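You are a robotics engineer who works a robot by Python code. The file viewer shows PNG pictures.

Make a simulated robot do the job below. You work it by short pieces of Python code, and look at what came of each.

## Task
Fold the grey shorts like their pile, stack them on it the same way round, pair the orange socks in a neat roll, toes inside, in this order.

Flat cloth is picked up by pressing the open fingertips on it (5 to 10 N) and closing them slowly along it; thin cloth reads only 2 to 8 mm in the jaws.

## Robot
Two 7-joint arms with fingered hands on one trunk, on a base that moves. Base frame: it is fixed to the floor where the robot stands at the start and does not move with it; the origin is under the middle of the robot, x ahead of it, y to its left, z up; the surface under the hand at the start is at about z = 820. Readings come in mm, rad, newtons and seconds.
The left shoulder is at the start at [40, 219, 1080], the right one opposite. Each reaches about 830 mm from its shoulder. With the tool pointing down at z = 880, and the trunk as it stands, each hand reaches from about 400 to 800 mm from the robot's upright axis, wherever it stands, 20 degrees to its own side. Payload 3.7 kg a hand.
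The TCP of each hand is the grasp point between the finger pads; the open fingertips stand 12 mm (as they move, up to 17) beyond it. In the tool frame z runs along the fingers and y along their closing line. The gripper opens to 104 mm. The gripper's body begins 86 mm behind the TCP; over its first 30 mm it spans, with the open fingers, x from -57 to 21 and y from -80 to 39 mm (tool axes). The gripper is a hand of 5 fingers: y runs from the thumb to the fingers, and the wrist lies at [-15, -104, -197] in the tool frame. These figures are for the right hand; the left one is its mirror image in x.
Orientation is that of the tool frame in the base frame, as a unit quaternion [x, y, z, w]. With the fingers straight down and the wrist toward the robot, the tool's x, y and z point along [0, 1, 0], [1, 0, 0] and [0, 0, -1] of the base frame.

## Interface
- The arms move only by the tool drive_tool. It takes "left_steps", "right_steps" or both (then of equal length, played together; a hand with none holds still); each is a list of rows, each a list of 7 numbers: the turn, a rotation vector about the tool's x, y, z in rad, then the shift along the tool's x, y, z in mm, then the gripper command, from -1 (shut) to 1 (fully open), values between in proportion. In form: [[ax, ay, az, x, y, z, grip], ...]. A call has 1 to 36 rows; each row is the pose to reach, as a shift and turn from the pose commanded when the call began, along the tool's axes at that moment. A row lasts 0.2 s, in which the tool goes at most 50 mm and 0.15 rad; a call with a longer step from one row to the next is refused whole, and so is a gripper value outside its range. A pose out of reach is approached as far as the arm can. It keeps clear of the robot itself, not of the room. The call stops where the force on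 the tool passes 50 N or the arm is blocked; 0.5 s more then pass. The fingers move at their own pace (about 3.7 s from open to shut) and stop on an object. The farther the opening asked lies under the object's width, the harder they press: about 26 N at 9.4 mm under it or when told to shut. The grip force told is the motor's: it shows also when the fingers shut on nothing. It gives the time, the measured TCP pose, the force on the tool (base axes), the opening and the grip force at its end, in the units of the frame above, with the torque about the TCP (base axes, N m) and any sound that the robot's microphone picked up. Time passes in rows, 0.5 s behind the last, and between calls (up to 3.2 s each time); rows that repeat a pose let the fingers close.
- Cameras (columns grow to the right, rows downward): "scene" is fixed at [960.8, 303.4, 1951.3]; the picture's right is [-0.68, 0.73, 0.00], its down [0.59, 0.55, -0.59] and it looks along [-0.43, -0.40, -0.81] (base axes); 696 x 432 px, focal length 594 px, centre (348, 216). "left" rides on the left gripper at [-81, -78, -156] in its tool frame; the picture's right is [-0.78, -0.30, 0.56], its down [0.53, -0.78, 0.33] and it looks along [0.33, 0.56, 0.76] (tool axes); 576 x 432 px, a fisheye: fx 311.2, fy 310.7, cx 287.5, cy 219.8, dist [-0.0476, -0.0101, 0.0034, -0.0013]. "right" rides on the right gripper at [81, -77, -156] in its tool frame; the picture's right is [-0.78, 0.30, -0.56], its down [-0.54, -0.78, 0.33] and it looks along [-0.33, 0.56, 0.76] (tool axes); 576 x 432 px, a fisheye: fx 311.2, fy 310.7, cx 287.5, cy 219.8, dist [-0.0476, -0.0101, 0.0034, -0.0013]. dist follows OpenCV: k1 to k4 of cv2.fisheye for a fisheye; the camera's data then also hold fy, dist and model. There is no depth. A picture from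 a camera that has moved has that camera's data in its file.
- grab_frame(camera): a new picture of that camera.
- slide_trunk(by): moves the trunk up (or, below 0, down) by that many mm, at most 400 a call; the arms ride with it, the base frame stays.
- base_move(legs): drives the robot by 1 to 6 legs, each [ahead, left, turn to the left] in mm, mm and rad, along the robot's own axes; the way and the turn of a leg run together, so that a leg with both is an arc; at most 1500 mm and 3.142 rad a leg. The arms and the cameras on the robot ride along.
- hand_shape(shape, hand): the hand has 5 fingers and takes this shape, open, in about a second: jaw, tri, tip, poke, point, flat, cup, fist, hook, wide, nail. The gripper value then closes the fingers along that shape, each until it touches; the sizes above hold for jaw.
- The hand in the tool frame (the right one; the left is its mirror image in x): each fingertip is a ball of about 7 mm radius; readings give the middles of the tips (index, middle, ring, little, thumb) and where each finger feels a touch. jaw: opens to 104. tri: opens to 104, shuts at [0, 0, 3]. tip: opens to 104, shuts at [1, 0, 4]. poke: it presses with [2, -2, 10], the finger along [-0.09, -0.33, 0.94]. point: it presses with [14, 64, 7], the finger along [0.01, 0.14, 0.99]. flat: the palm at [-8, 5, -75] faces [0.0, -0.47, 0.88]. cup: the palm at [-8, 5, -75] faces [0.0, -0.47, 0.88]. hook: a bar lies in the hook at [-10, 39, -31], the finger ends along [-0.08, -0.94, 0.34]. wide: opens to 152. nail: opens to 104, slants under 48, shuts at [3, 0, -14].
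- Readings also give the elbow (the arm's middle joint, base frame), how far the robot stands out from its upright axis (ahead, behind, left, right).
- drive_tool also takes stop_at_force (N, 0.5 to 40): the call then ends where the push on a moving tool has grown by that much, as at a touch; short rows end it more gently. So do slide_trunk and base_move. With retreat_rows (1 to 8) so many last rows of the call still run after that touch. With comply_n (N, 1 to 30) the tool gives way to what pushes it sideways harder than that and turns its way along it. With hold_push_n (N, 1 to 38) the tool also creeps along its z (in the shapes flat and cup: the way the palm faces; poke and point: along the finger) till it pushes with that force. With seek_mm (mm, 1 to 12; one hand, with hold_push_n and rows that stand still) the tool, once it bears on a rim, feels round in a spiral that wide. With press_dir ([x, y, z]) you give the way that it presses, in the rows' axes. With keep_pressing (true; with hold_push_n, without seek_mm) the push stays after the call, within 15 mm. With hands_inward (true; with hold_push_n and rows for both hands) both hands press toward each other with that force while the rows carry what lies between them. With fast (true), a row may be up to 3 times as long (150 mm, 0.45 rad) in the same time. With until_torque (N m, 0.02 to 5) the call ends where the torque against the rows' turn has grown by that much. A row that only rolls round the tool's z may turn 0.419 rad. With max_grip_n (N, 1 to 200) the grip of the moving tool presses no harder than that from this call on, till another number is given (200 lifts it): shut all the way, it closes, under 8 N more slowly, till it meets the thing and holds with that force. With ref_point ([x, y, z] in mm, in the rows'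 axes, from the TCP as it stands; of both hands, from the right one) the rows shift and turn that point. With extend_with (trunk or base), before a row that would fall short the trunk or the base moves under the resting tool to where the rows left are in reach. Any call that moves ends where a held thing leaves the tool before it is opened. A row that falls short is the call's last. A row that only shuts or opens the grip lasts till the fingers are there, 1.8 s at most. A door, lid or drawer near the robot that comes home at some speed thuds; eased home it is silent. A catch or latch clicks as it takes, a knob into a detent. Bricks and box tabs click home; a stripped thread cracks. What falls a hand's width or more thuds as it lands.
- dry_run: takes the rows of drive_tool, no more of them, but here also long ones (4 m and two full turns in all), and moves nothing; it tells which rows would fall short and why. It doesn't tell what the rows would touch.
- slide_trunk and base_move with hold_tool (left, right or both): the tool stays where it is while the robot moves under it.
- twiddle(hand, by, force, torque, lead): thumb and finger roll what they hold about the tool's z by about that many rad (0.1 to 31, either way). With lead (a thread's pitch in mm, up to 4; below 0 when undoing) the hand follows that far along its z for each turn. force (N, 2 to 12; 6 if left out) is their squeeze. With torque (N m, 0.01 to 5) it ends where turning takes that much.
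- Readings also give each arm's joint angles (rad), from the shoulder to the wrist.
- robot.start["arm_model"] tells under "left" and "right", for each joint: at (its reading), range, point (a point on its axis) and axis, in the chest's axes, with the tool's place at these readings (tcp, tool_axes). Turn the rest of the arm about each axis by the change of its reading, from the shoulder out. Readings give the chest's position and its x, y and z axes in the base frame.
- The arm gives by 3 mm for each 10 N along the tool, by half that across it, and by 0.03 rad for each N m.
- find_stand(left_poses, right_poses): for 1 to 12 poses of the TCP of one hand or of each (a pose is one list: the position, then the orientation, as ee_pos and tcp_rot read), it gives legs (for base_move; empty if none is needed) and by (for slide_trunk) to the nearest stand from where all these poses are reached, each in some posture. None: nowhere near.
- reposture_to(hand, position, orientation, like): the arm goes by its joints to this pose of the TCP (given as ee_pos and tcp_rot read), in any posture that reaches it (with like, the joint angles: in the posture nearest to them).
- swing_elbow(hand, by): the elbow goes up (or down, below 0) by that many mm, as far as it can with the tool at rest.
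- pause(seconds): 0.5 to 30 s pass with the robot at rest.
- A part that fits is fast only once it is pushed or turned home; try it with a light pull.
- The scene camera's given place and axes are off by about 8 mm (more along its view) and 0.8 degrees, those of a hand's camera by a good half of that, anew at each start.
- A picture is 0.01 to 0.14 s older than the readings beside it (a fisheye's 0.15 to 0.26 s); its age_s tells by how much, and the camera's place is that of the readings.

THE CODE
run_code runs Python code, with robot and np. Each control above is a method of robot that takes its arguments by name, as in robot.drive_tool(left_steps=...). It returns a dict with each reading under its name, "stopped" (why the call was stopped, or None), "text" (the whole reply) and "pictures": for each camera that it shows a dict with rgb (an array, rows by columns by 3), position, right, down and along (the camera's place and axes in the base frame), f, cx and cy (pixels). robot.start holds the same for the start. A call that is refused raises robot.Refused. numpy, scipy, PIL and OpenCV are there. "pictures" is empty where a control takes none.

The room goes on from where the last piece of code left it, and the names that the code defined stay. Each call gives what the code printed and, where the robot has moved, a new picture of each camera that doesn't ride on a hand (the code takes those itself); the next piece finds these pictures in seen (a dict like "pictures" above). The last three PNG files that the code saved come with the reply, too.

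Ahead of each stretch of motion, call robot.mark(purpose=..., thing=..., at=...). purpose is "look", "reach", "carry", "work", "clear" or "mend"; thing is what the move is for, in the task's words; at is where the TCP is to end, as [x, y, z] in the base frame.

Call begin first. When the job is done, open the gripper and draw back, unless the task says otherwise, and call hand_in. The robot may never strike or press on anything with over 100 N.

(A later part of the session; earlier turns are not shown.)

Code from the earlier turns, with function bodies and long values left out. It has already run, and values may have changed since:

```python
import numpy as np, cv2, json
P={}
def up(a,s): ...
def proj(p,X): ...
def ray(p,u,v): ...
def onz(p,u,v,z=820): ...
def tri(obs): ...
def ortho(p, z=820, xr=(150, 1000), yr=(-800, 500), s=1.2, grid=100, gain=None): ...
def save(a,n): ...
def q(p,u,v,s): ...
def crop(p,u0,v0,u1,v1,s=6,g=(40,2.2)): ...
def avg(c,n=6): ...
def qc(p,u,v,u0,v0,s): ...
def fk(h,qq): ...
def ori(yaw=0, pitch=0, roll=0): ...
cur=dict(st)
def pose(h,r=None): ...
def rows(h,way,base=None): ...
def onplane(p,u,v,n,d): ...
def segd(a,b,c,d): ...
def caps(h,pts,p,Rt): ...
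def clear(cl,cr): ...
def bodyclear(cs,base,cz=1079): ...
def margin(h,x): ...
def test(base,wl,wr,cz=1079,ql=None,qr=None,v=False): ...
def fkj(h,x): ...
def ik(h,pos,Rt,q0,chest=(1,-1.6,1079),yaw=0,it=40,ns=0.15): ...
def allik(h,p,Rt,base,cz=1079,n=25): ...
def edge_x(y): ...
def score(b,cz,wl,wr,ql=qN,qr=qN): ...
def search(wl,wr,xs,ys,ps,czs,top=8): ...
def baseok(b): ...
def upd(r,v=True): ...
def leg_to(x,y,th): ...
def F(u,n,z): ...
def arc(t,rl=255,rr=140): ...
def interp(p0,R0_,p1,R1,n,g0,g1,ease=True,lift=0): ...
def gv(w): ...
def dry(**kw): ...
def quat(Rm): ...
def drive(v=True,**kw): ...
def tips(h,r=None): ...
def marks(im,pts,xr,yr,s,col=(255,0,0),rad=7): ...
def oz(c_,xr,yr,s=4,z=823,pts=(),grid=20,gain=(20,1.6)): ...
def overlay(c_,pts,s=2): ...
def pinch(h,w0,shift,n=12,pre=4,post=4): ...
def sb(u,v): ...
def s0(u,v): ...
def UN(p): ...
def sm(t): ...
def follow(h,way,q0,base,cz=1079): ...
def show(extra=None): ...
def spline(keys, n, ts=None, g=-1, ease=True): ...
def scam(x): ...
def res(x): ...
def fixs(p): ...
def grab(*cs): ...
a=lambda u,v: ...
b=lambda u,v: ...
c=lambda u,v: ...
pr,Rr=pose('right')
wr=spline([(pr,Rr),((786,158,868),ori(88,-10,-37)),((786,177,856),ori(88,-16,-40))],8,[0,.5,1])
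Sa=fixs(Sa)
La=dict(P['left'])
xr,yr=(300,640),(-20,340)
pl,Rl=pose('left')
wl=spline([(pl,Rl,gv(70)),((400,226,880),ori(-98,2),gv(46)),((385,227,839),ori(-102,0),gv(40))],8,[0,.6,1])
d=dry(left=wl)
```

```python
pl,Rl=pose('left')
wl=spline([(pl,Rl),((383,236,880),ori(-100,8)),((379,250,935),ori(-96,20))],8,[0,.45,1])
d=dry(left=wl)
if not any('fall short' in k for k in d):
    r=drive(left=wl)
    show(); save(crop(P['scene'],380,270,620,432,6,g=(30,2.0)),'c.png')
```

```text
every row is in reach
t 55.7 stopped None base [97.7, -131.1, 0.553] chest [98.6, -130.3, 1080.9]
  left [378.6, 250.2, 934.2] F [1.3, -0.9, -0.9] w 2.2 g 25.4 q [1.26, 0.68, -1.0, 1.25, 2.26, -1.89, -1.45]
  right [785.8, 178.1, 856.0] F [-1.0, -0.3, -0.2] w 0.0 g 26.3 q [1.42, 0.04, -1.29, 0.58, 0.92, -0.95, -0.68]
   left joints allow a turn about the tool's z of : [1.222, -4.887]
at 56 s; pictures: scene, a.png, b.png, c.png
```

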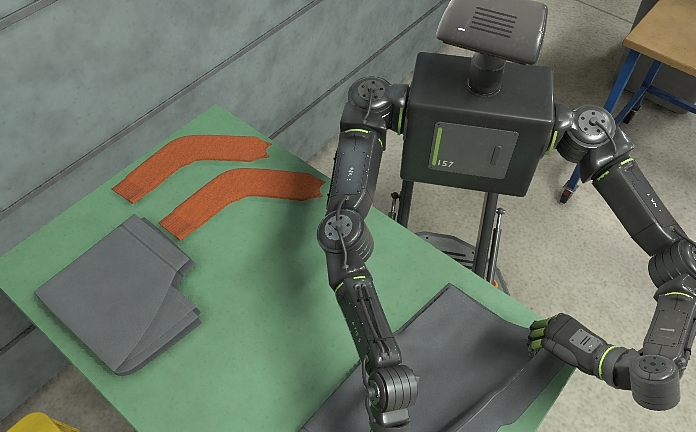

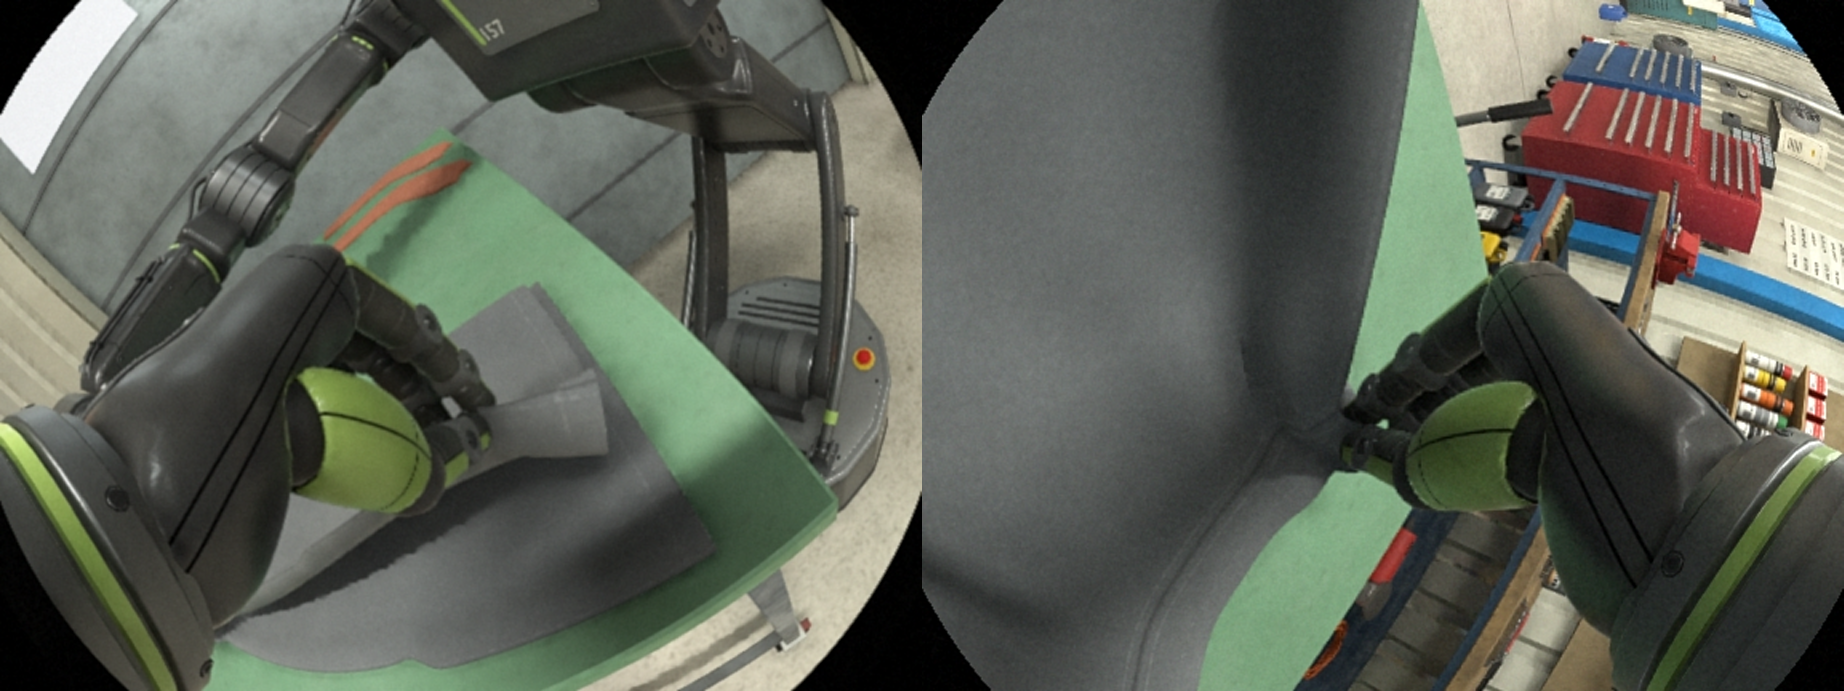

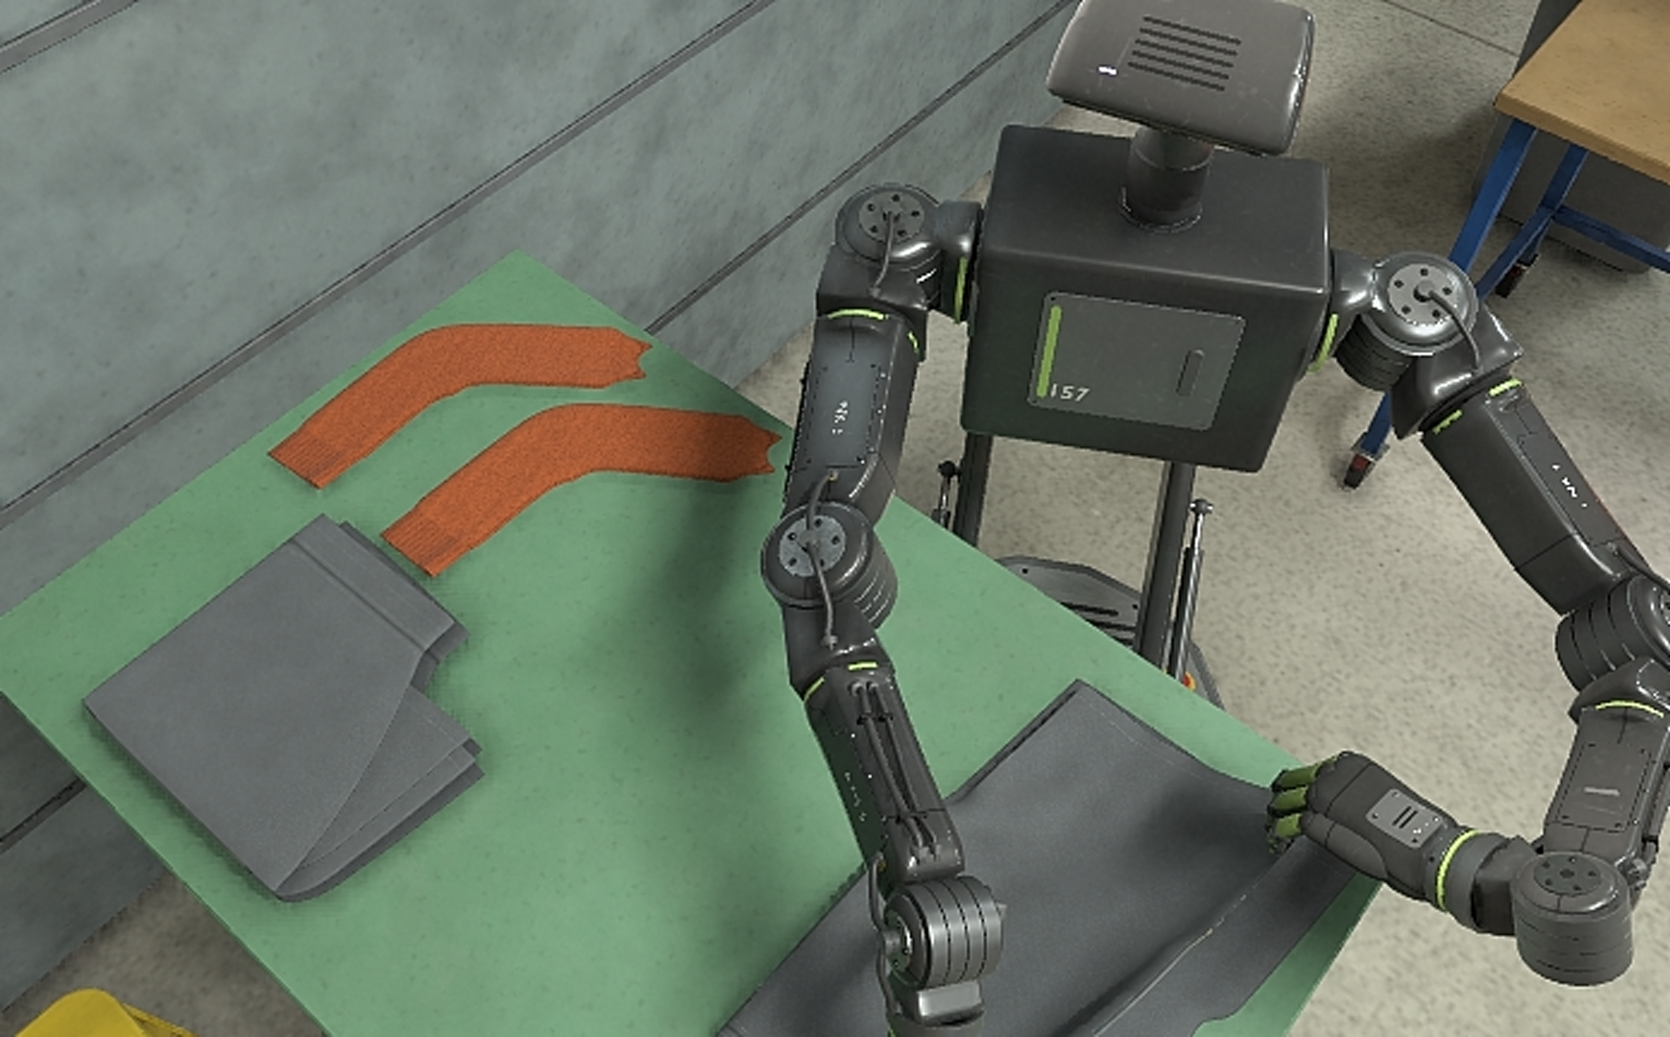

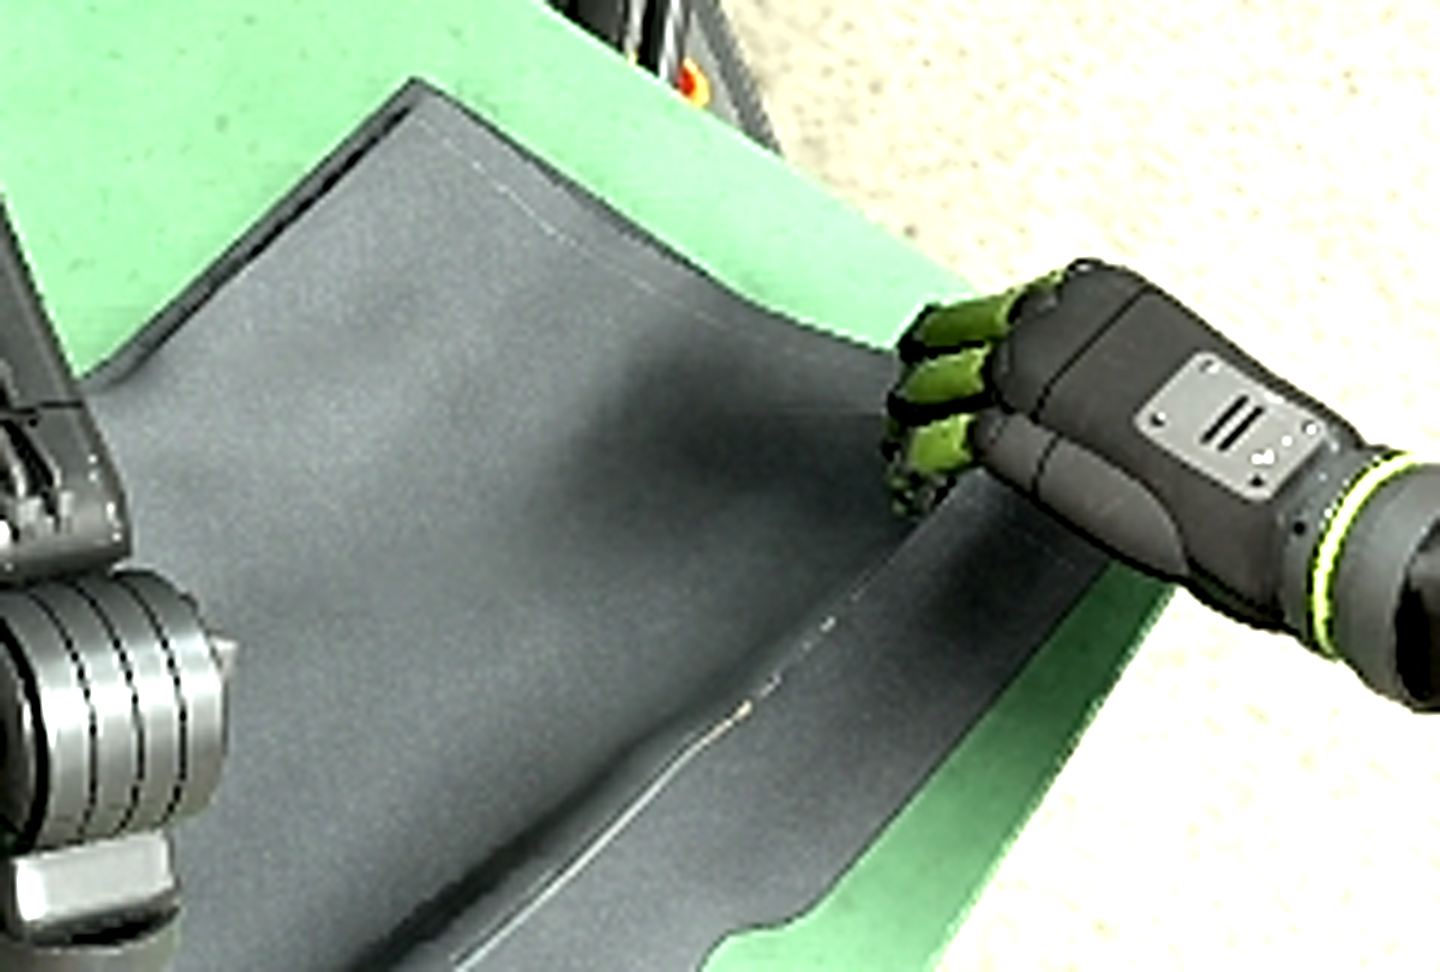

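```python
pl,Rl=pose('left');pr,Rr=pose('right')
wl=spline([(pl,Rl),((377,270,895),ori(-94,30)),((376,280,850),ori(-92,40))],9,[0,.5,1])
wr=spline([(pr,Rr),((786,179,849),ori(88,-20,-41))],9,[0,1])
d=dry(left=wl,right=wr)
if not any('fall short' in k for k in d):
    r=drive(left=wl,right=wr)
    show(); save(crop(P['scene'],380,270,620,432,6,g=(30,2.0)),'c.png')
```

```text
every row is in reach
t 58.8 stopped None base [97.7, -131.1, 0.553] chest [98.4, -130.1, 1080.4]
  left [376.3, 280.9, 850.1] F [1.4, -0.6, -0.2] w 2.2 g 25.9 q [1.12, 0.59, -1.05, 0.79, 2.4, -2.0, -1.78]
  right [786.0, 179.1, 848.7] F [-0.6, -0.3, -0.1] w 0.0 g 25.9 q [1.44, -0.06, -1.3, 0.41, 0.93, -0.95, -0.78]
   left joints allow a turn about the tool's z of : [0.0, -4.712]
   right joints allow a turn about the tool's z of : [1.396, 0.0]
at 59 s; pictures: scene, a.png, b.png, c.png
```

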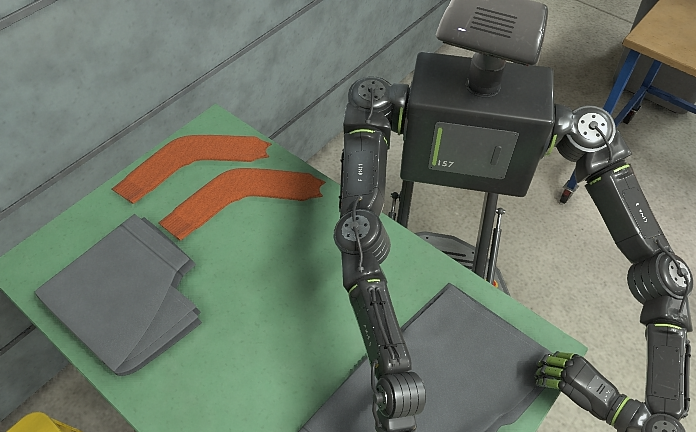

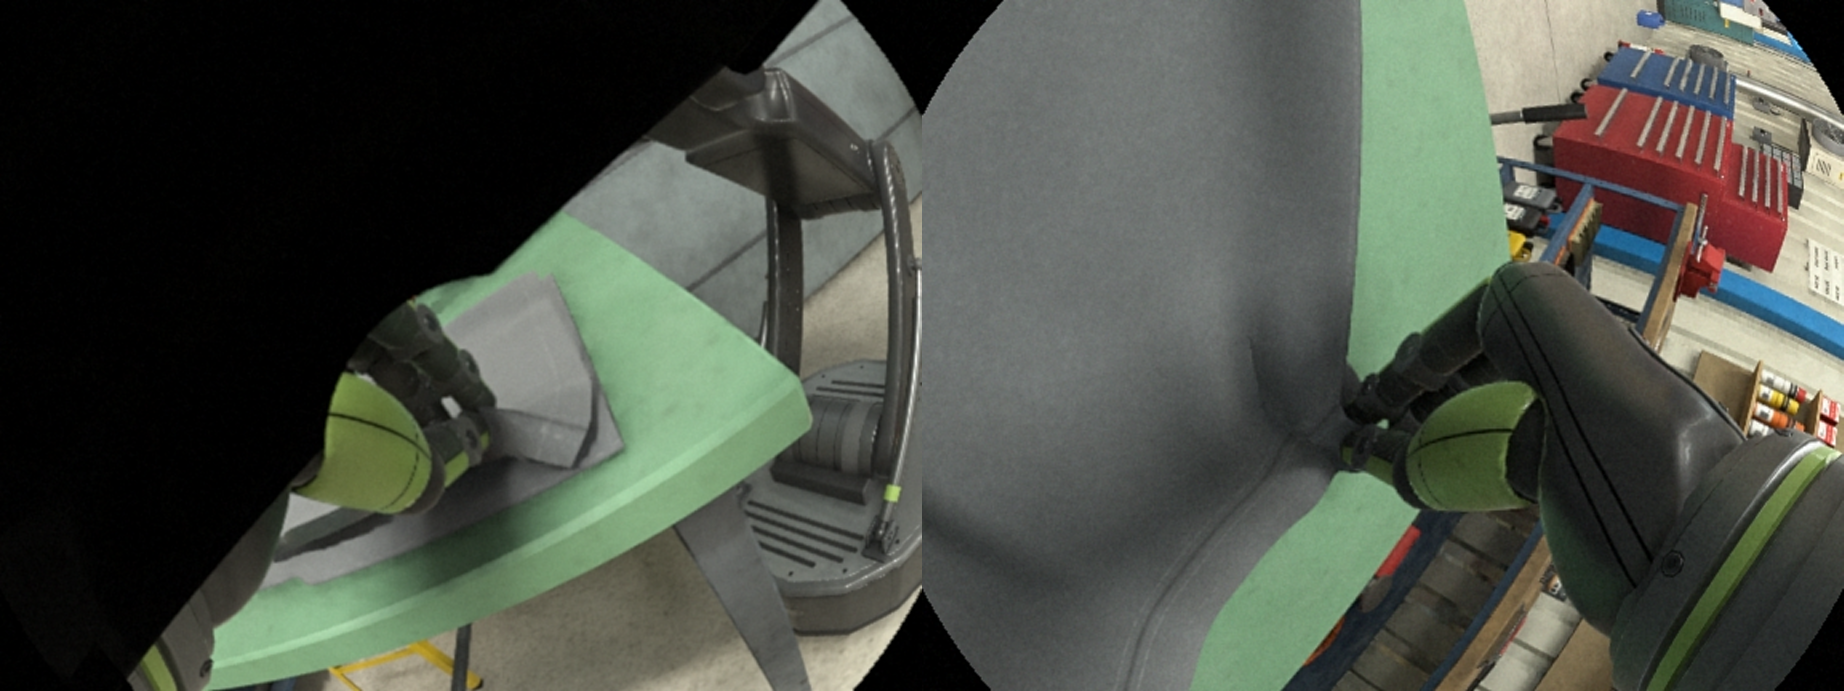

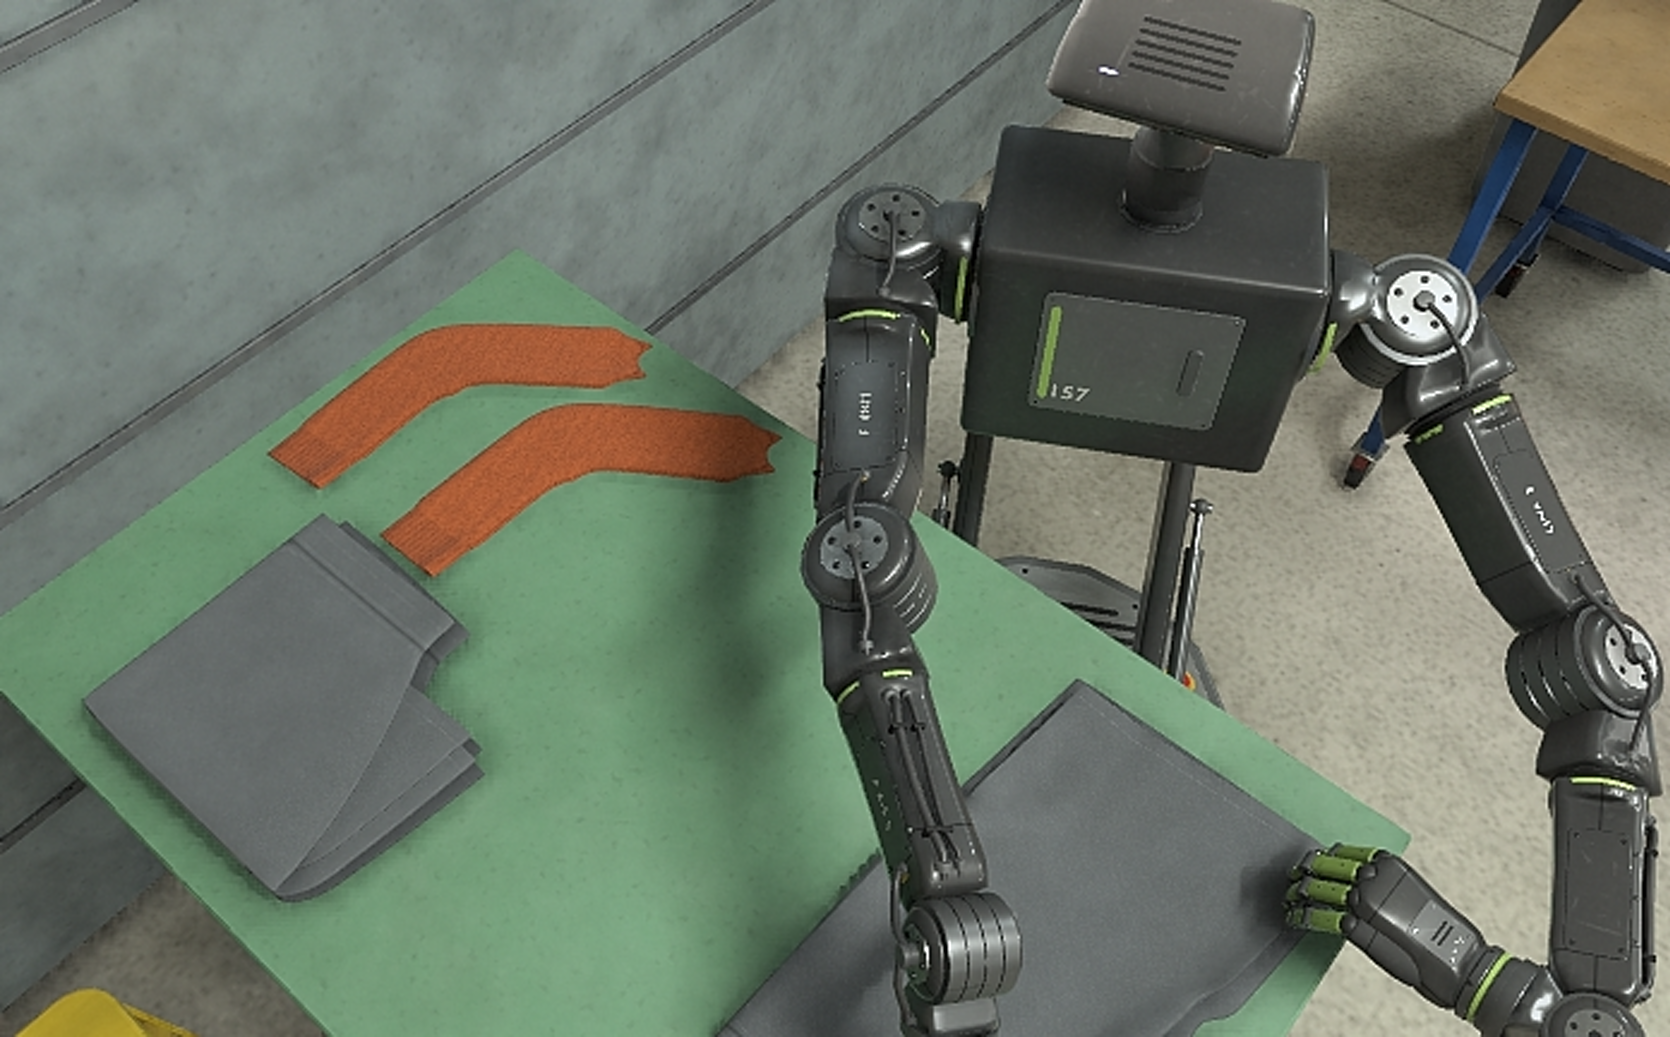

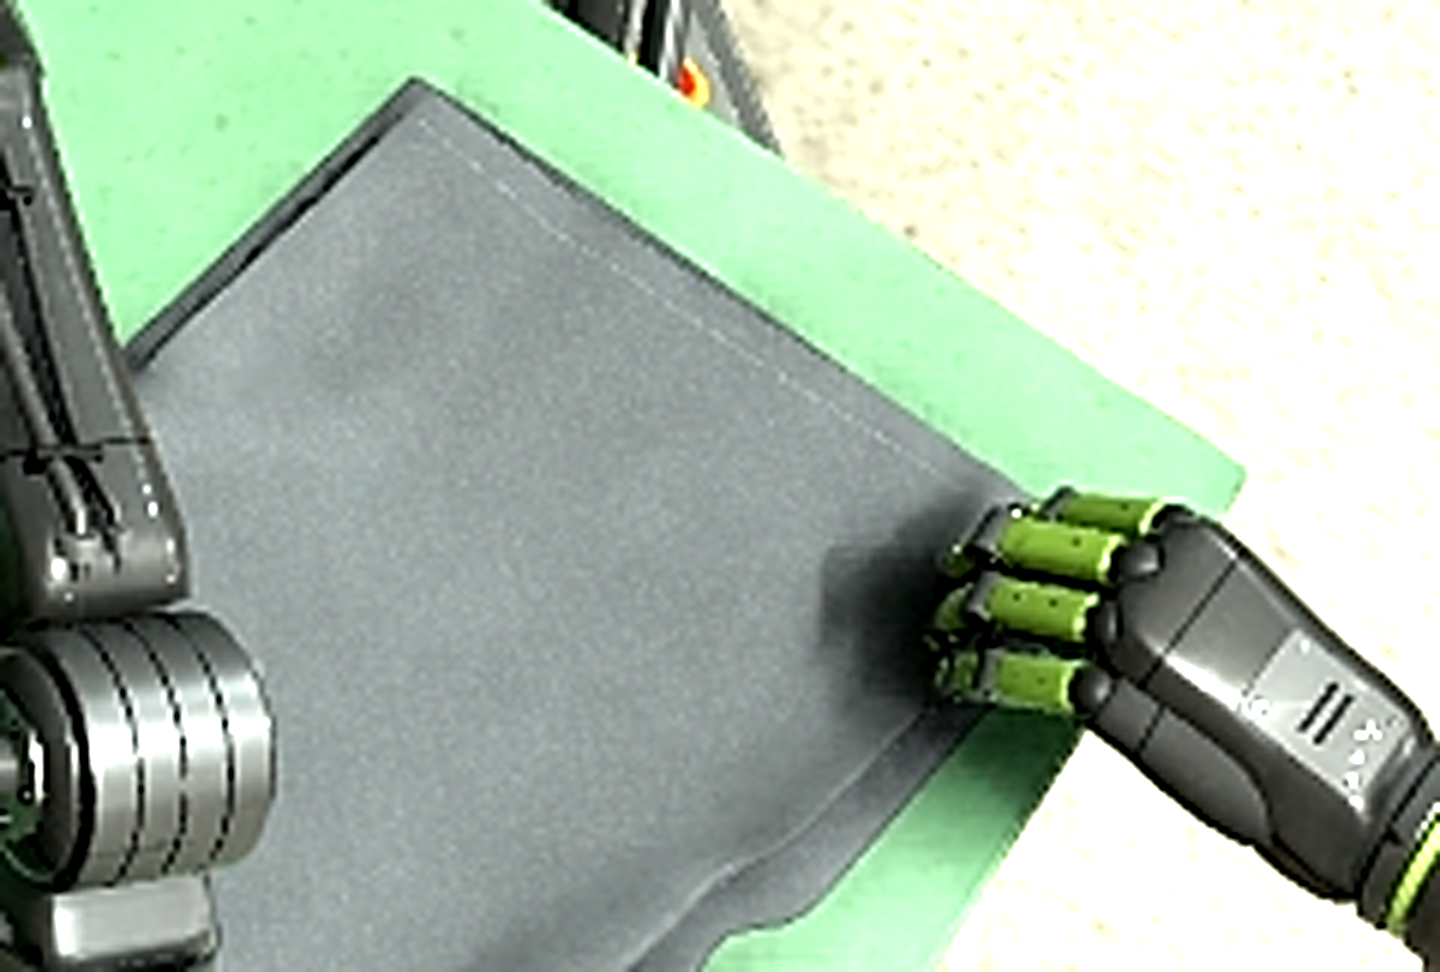

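```python
robot.mark(purpose='clear',thing='grey shorts',at=[420,300,940])
pl,Rl=pose('left');pr,Rr=pose('right')
ts=[0,.45,.7,1]
wl=spline([(pl,Rl,-1),((376,297,860),ori(-90,28),gv(42)),((382,308,890),ori(-78,16),gv(48)),((420,300,940),ori(-55,0),gv(48))],14,ts,ease=False)
wr=spline([(pr,Rr,-1),((786,193,856),ori(86,-12,-43),gv(42)),((782,192,885),ori(78,-6,-35),gv(48)),((755,170,940),ori(60,0,-15),gv(48))],14,ts,ease=False)
d=dry(left=wl,right=wr)
if not any('fall short' in k for k in d):
    r=drive(left=wl,right=wr)
    show()
    xr,yr=(280,860),(-60,340)
    save(np.hstack([oz(c_,xr,yr,s=1.6,z=828,grid=50) for c_ in('scene','left','right')]),'c.png')
```

```text
every row is in reach
t 63.0 stopped None base [97.7, -131.1, 0.553] chest [98.2, -130.5, 1080.1]
  left [420.0, 299.6, 940.1] F [0.2, -0.1, -0.2] w 47.5 g 0.1 q [1.42, 0.83, -1.14, 1.47, 1.94, -1.46, -0.88]
  right [754.4, 169.4, 939.8] F [-0.4, 0.1, 0.2] w 47.8 g 0.0 q [1.52, 0.15, -1.18, 0.78, 0.97, -1.17, 0.02]
   left joints allow a turn about the tool's z of : [1.92, -4.014]
   right joints allow a turn about the tool's z of : [1.047, -0.349]
at 63 s; pictures: scene, a.png, b.png, c.png
```

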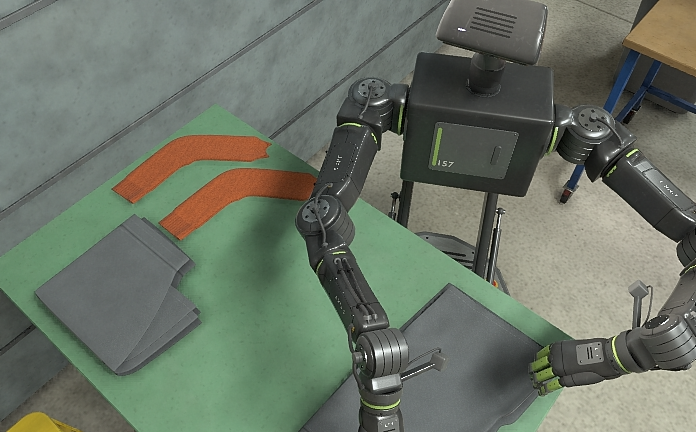

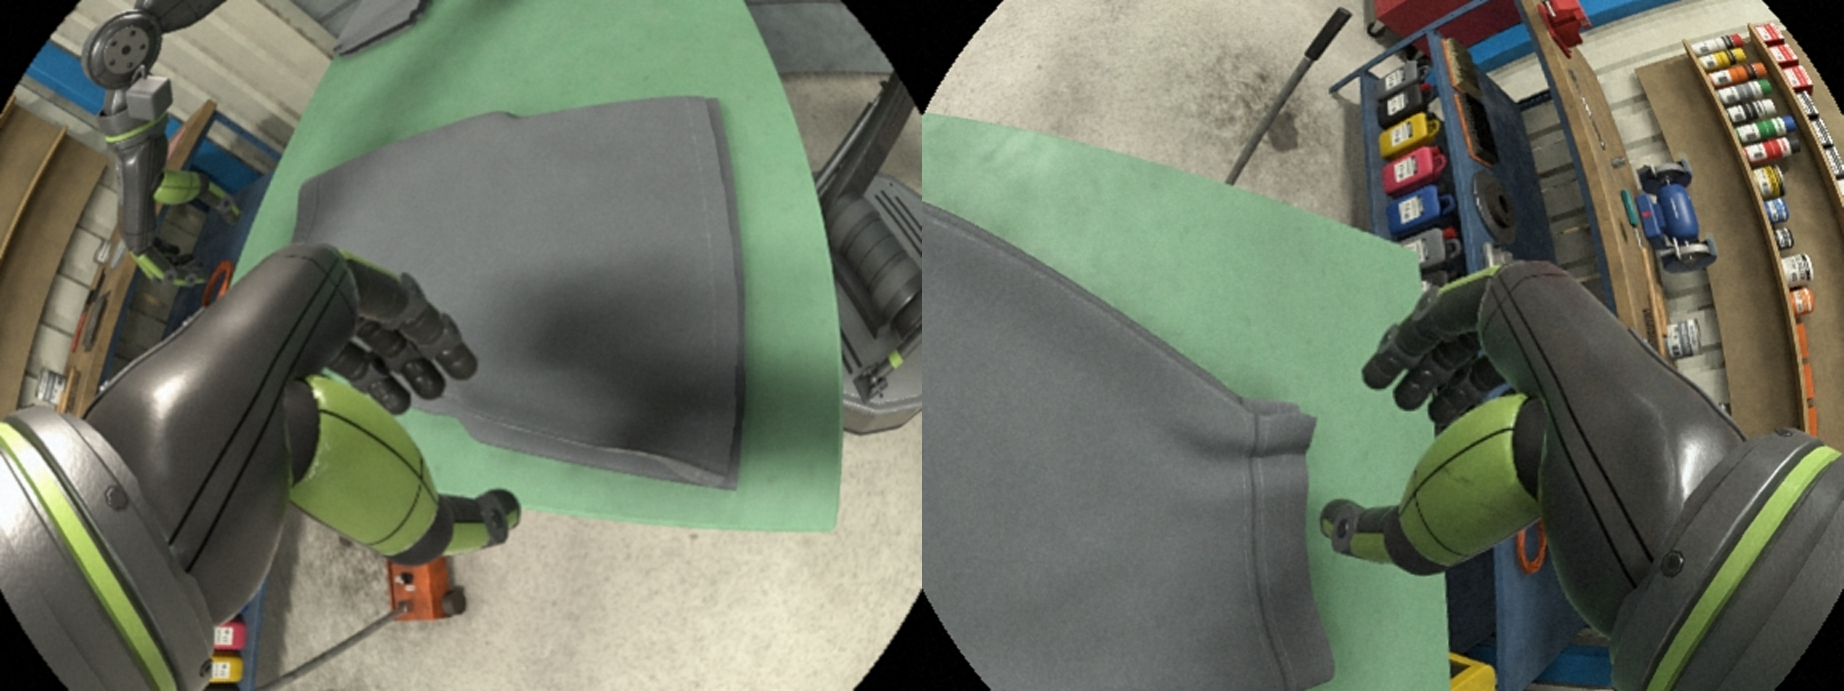

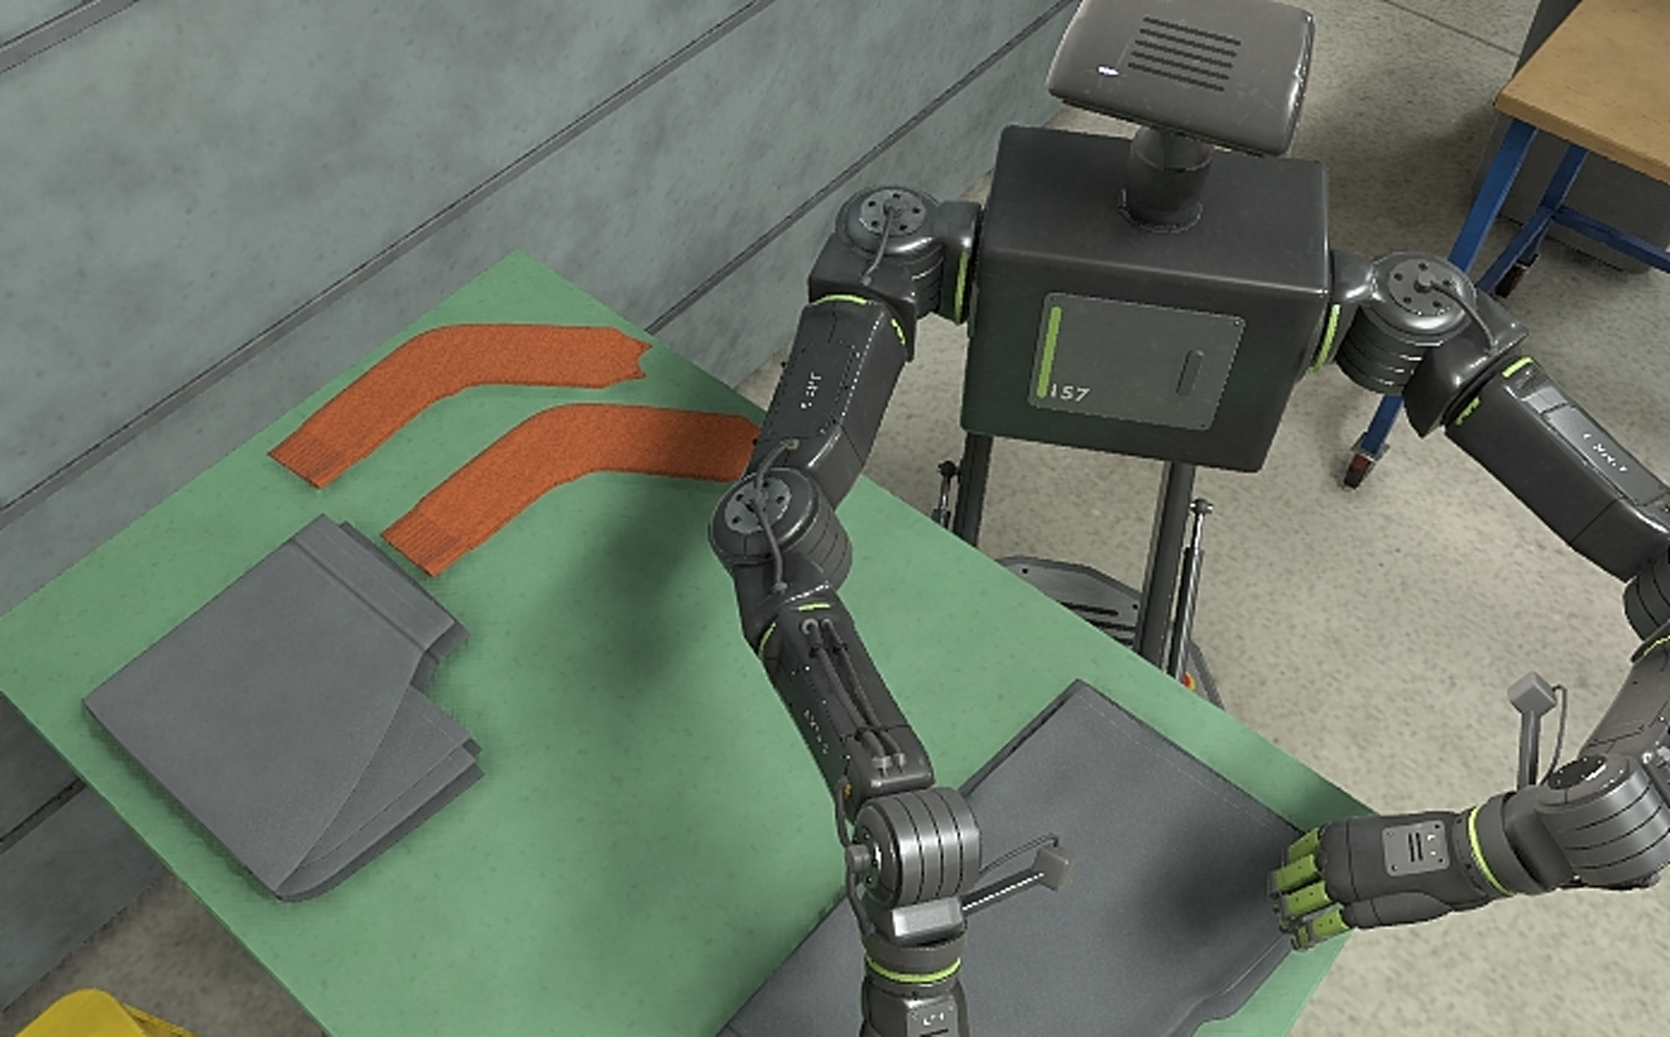

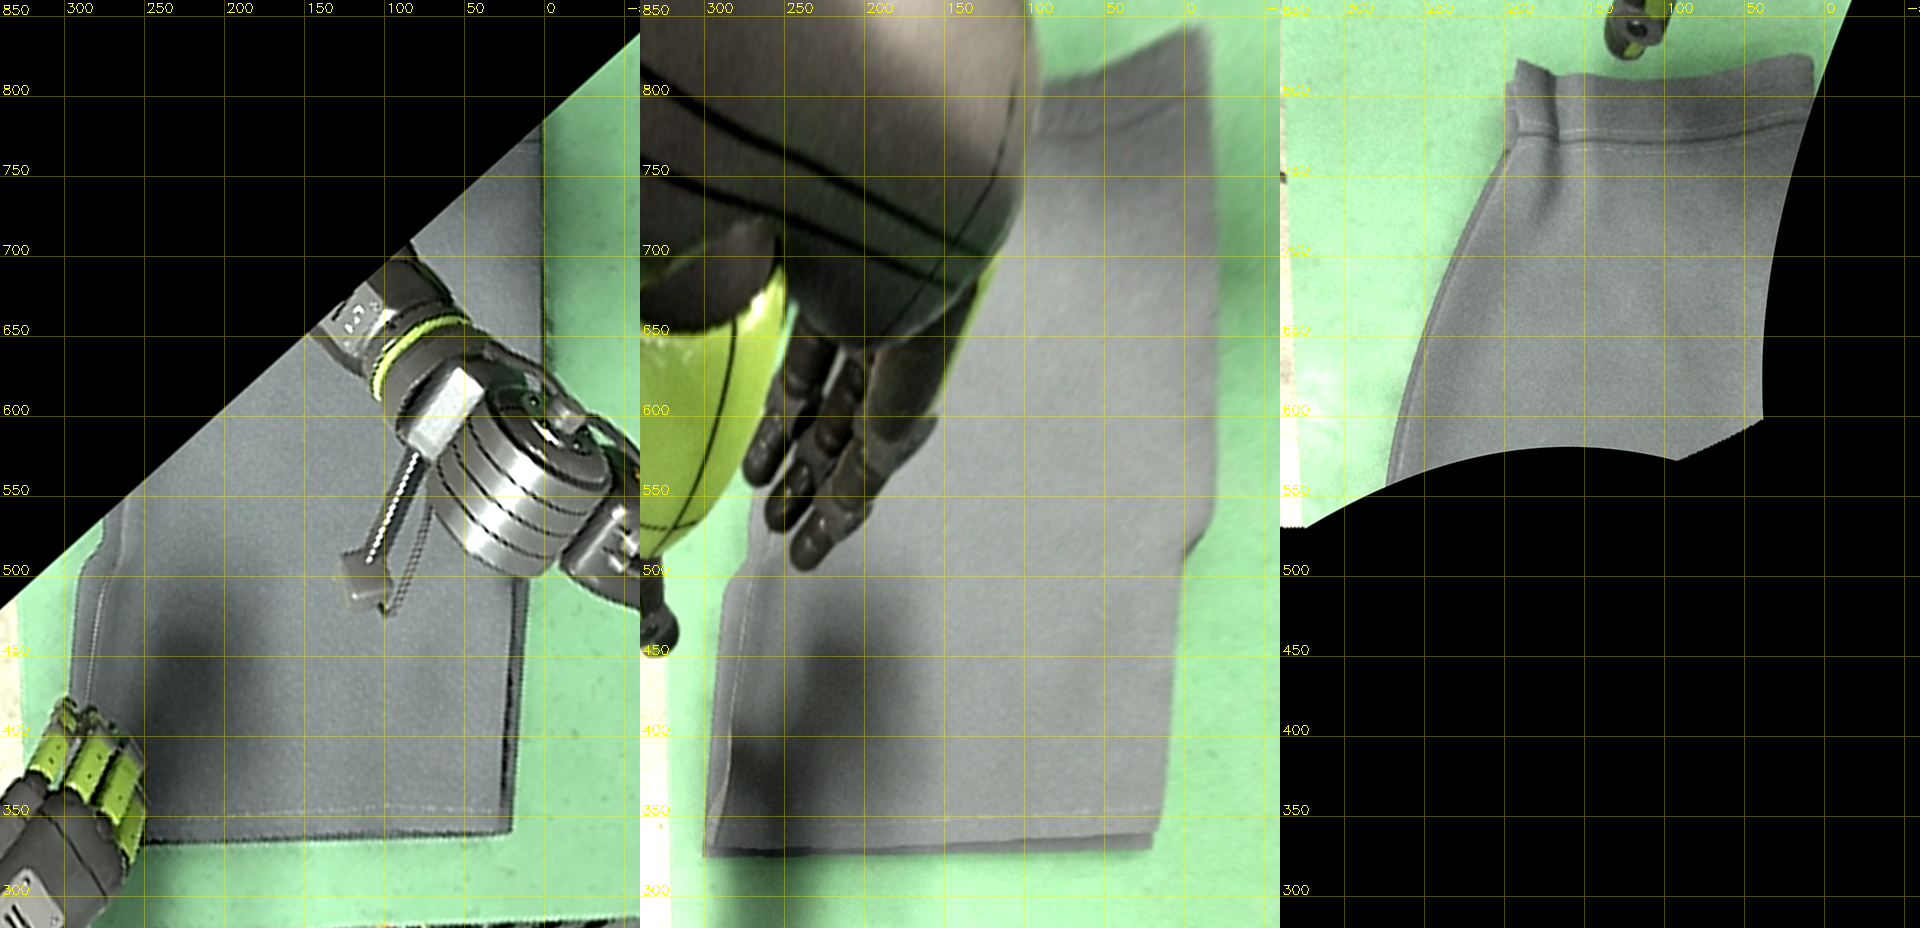

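```python
robot.mark(purpose='reach',thing='grey shorts',at=[795,95,835])
r=upd(robot.base_move(legs=[leg_to(100,10,0.0)]))
grab()
xr,yr=(500,900),(-100,340)
save(np.hstack([oz(c_,xr,yr,s=1.4,z=828,grid=50) for c_ in('scene','left','right')]),'c.png')
save(np.hstack([up(P['left']['rgb'],1.6),up(P['right']['rgb'],1.6)]),'a.png')
qL=np.array(cur['left_joint angles']);qR=np.array(cur['right_joint angles'])
print(ori(15,0,8).round(2))
b=cur['robot x, y, heading']
for ro in(8,-8):
    test(b,[((790,165,880),ori(-13,0,-ro)),((790,165,832),ori(-13,0,-ro))],[((795,25,880),ori(15,0,ro)),((795,25,832),ori(15,0,ro))],v=True)
```

```text
t 65.0 stopped None base [98.0, 11.0, -0.005] chest [100.5, 10.8, 1080.4]
  left [599.8, 206.7, 940.9] F [0.0, -0.4, -0.1] w 47.5 g 0.0 q [1.42, 0.84, -1.14, 1.47, 1.94, -1.46, -0.87]
  right [816.4, -80.4, 939.8] F [-0.1, -0.3, -0.5] w 47.8 g 0.1 q [1.52, 0.15, -1.18, 0.78, 0.97, -1.17, 0.02]
[[-0.26  0.97 -0.04]
 [ 0.96  0.26  0.13]
 [ 0.14  0.   -0.99]]
[  0.     0.     0.88   0.42  13.85 219.57] [ 1.47  0.47 -1.38  1.    1.34 -0.99  0.36] [ 1.41  0.01 -1.14  0.69  1.02 -1.07  0.41] [ 434.  357. 1055.] [ 456. -194. 1039.]
[  0.     0.     0.87   0.41  13.85 215.8 ] [ 1.4   0.47 -1.4   0.98  1.31 -0.91  0.35] [ 1.35  0.01 -1.19  0.66  1.03 -0.97  0.41] [ 432.  355. 1032.] [ 453. -192. 1019.]
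[  0.     0.     0.81   0.32 -29.37 212.65] [ 1.5   0.41 -1.44  1.07  1.06 -1.1   0.47] [ 1.47 -0.08 -1.28  0.65  0.87 -1.14  0.46] [ 442.  339. 1061.] [ 455. -163. 1055.]
[  0.     0.     0.81   0.31 -29.37 209.7 ] [ 1.43  0.41 -1.47  1.06  1.01 -1.02  0.5 ] [ 1.41 -0.09 -1.35  0.62  0.87 -1.05  0.49] [ 440.  337. 1039.] [ 452. -161. 1034.]
at 65 s; pictures: scene, c.png, a.png
```

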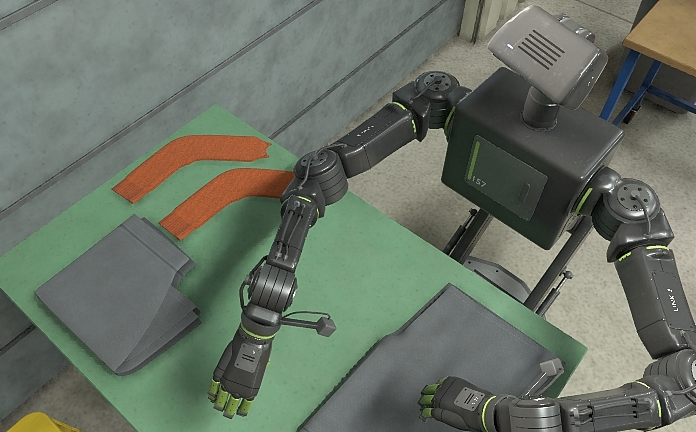

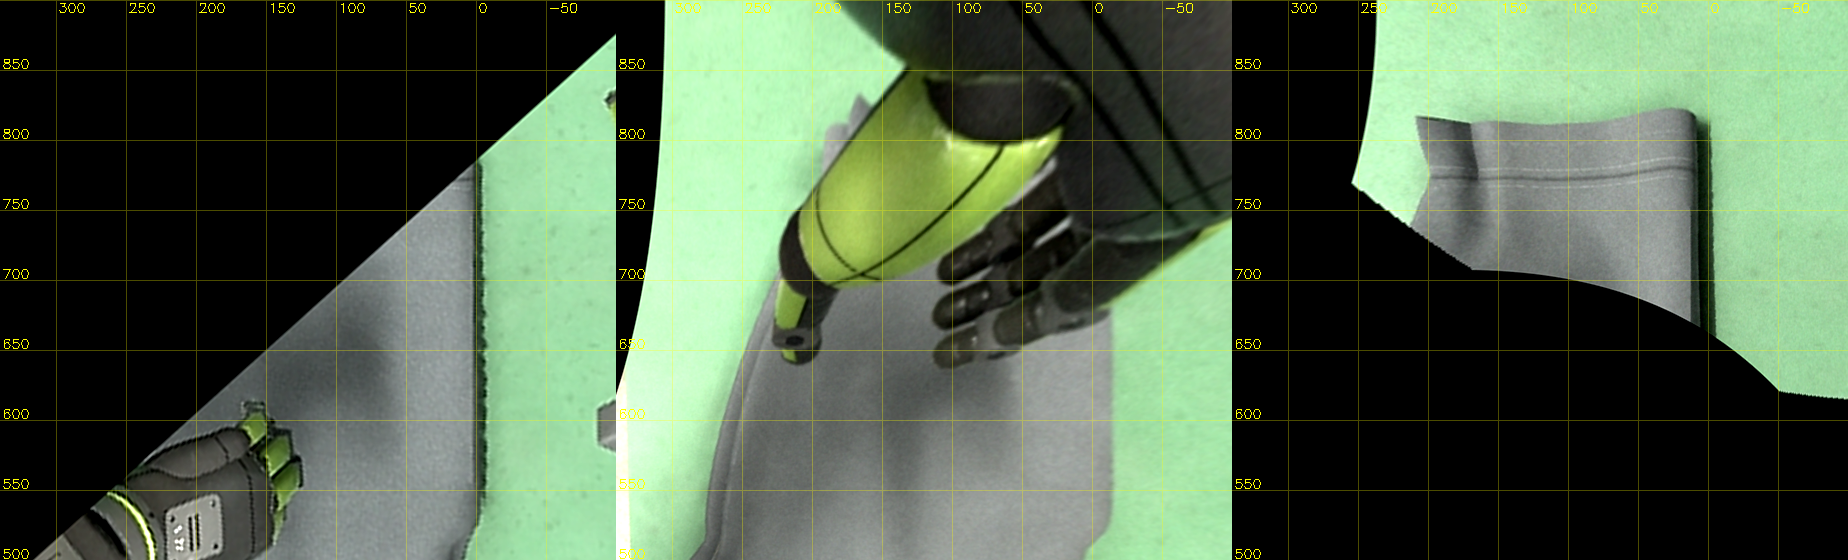

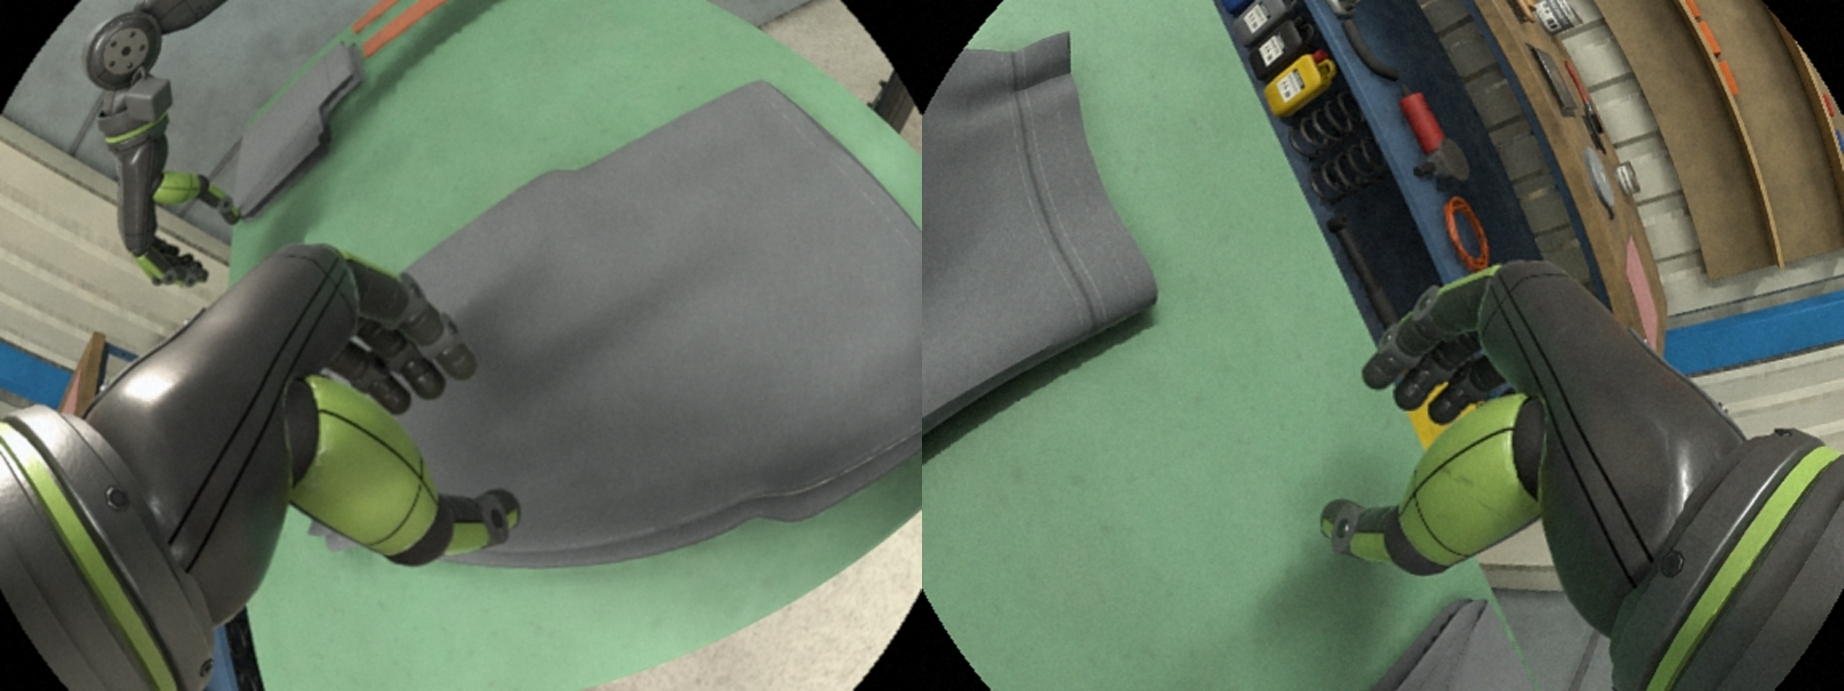

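```python
RL2=ori(-11,0,-6);RR2=ori(14,0,6)
wl=spline([pose('left')+(gv(48),),((720,195,925),ori(-35,0,-4),gv(48)),((788,177,872),RL2,gv(48))],12,[0,.6,1])
wr=spline([pose('right')+(gv(48),),((802,-15,915),ori(18,0,0),gv(48)),((792,24,872),RR2,gv(48))],12,[0,.6,1])
test(b,wl[5::3],wr[5::3],v=True)
d=dry(left=wl+[((788,177,832),RL2,gv(48))],right=wr+[((792,24,832),RR2,gv(48))])
if not any('fall short' in k for k in d):
    r=drive(left=wl,right=wr); show()
    tp=np.vstack([tips('left'),tips('right')])
    save(np.hstack([oz(c_,(700,860),(-30,230),s=3.4,z=830,pts=tp) for c_ in('left','right')]),'c.png')
```

```text
[  0.     0.     0.84   0.47 116.82 226.61] [ 1.48  0.73 -1.26  1.33  1.62 -1.16 -0.19] [ 1.49  0.07 -1.15  0.72  1.   -1.16  0.25] [ 392.  428. 1062.] [ 458. -212. 1064.]
[  0.     0.     0.95   0.44  62.97 223.23] [ 1.49  0.61 -1.34  1.18  1.41 -1.06  0.19] [ 1.45  0.04 -1.17  0.73  1.01 -1.12  0.39] [ 415.  396. 1062.] [ 458. -203. 1051.]
[  0.     0.     0.9    0.43  10.93 220.44] [ 1.46  0.5  -1.4   1.04  1.28 -0.99  0.42] [ 1.42  0.03 -1.21  0.73  1.01 -1.06  0.48] [ 431.  364. 1052.] [ 456. -198. 1039.]
every row is in reach
Traceback (most recent call last):
  File "code35", line 8, in <module>
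    r=drive(left=wl,right=wr); show()
  File "code15", line 7, in drive
    r=robot.drive_tool(**args,**kw); return upd(r,v)
Refused: row 5 steps farther than a row can; nothing moved
at 65 s; pictures: scene
```

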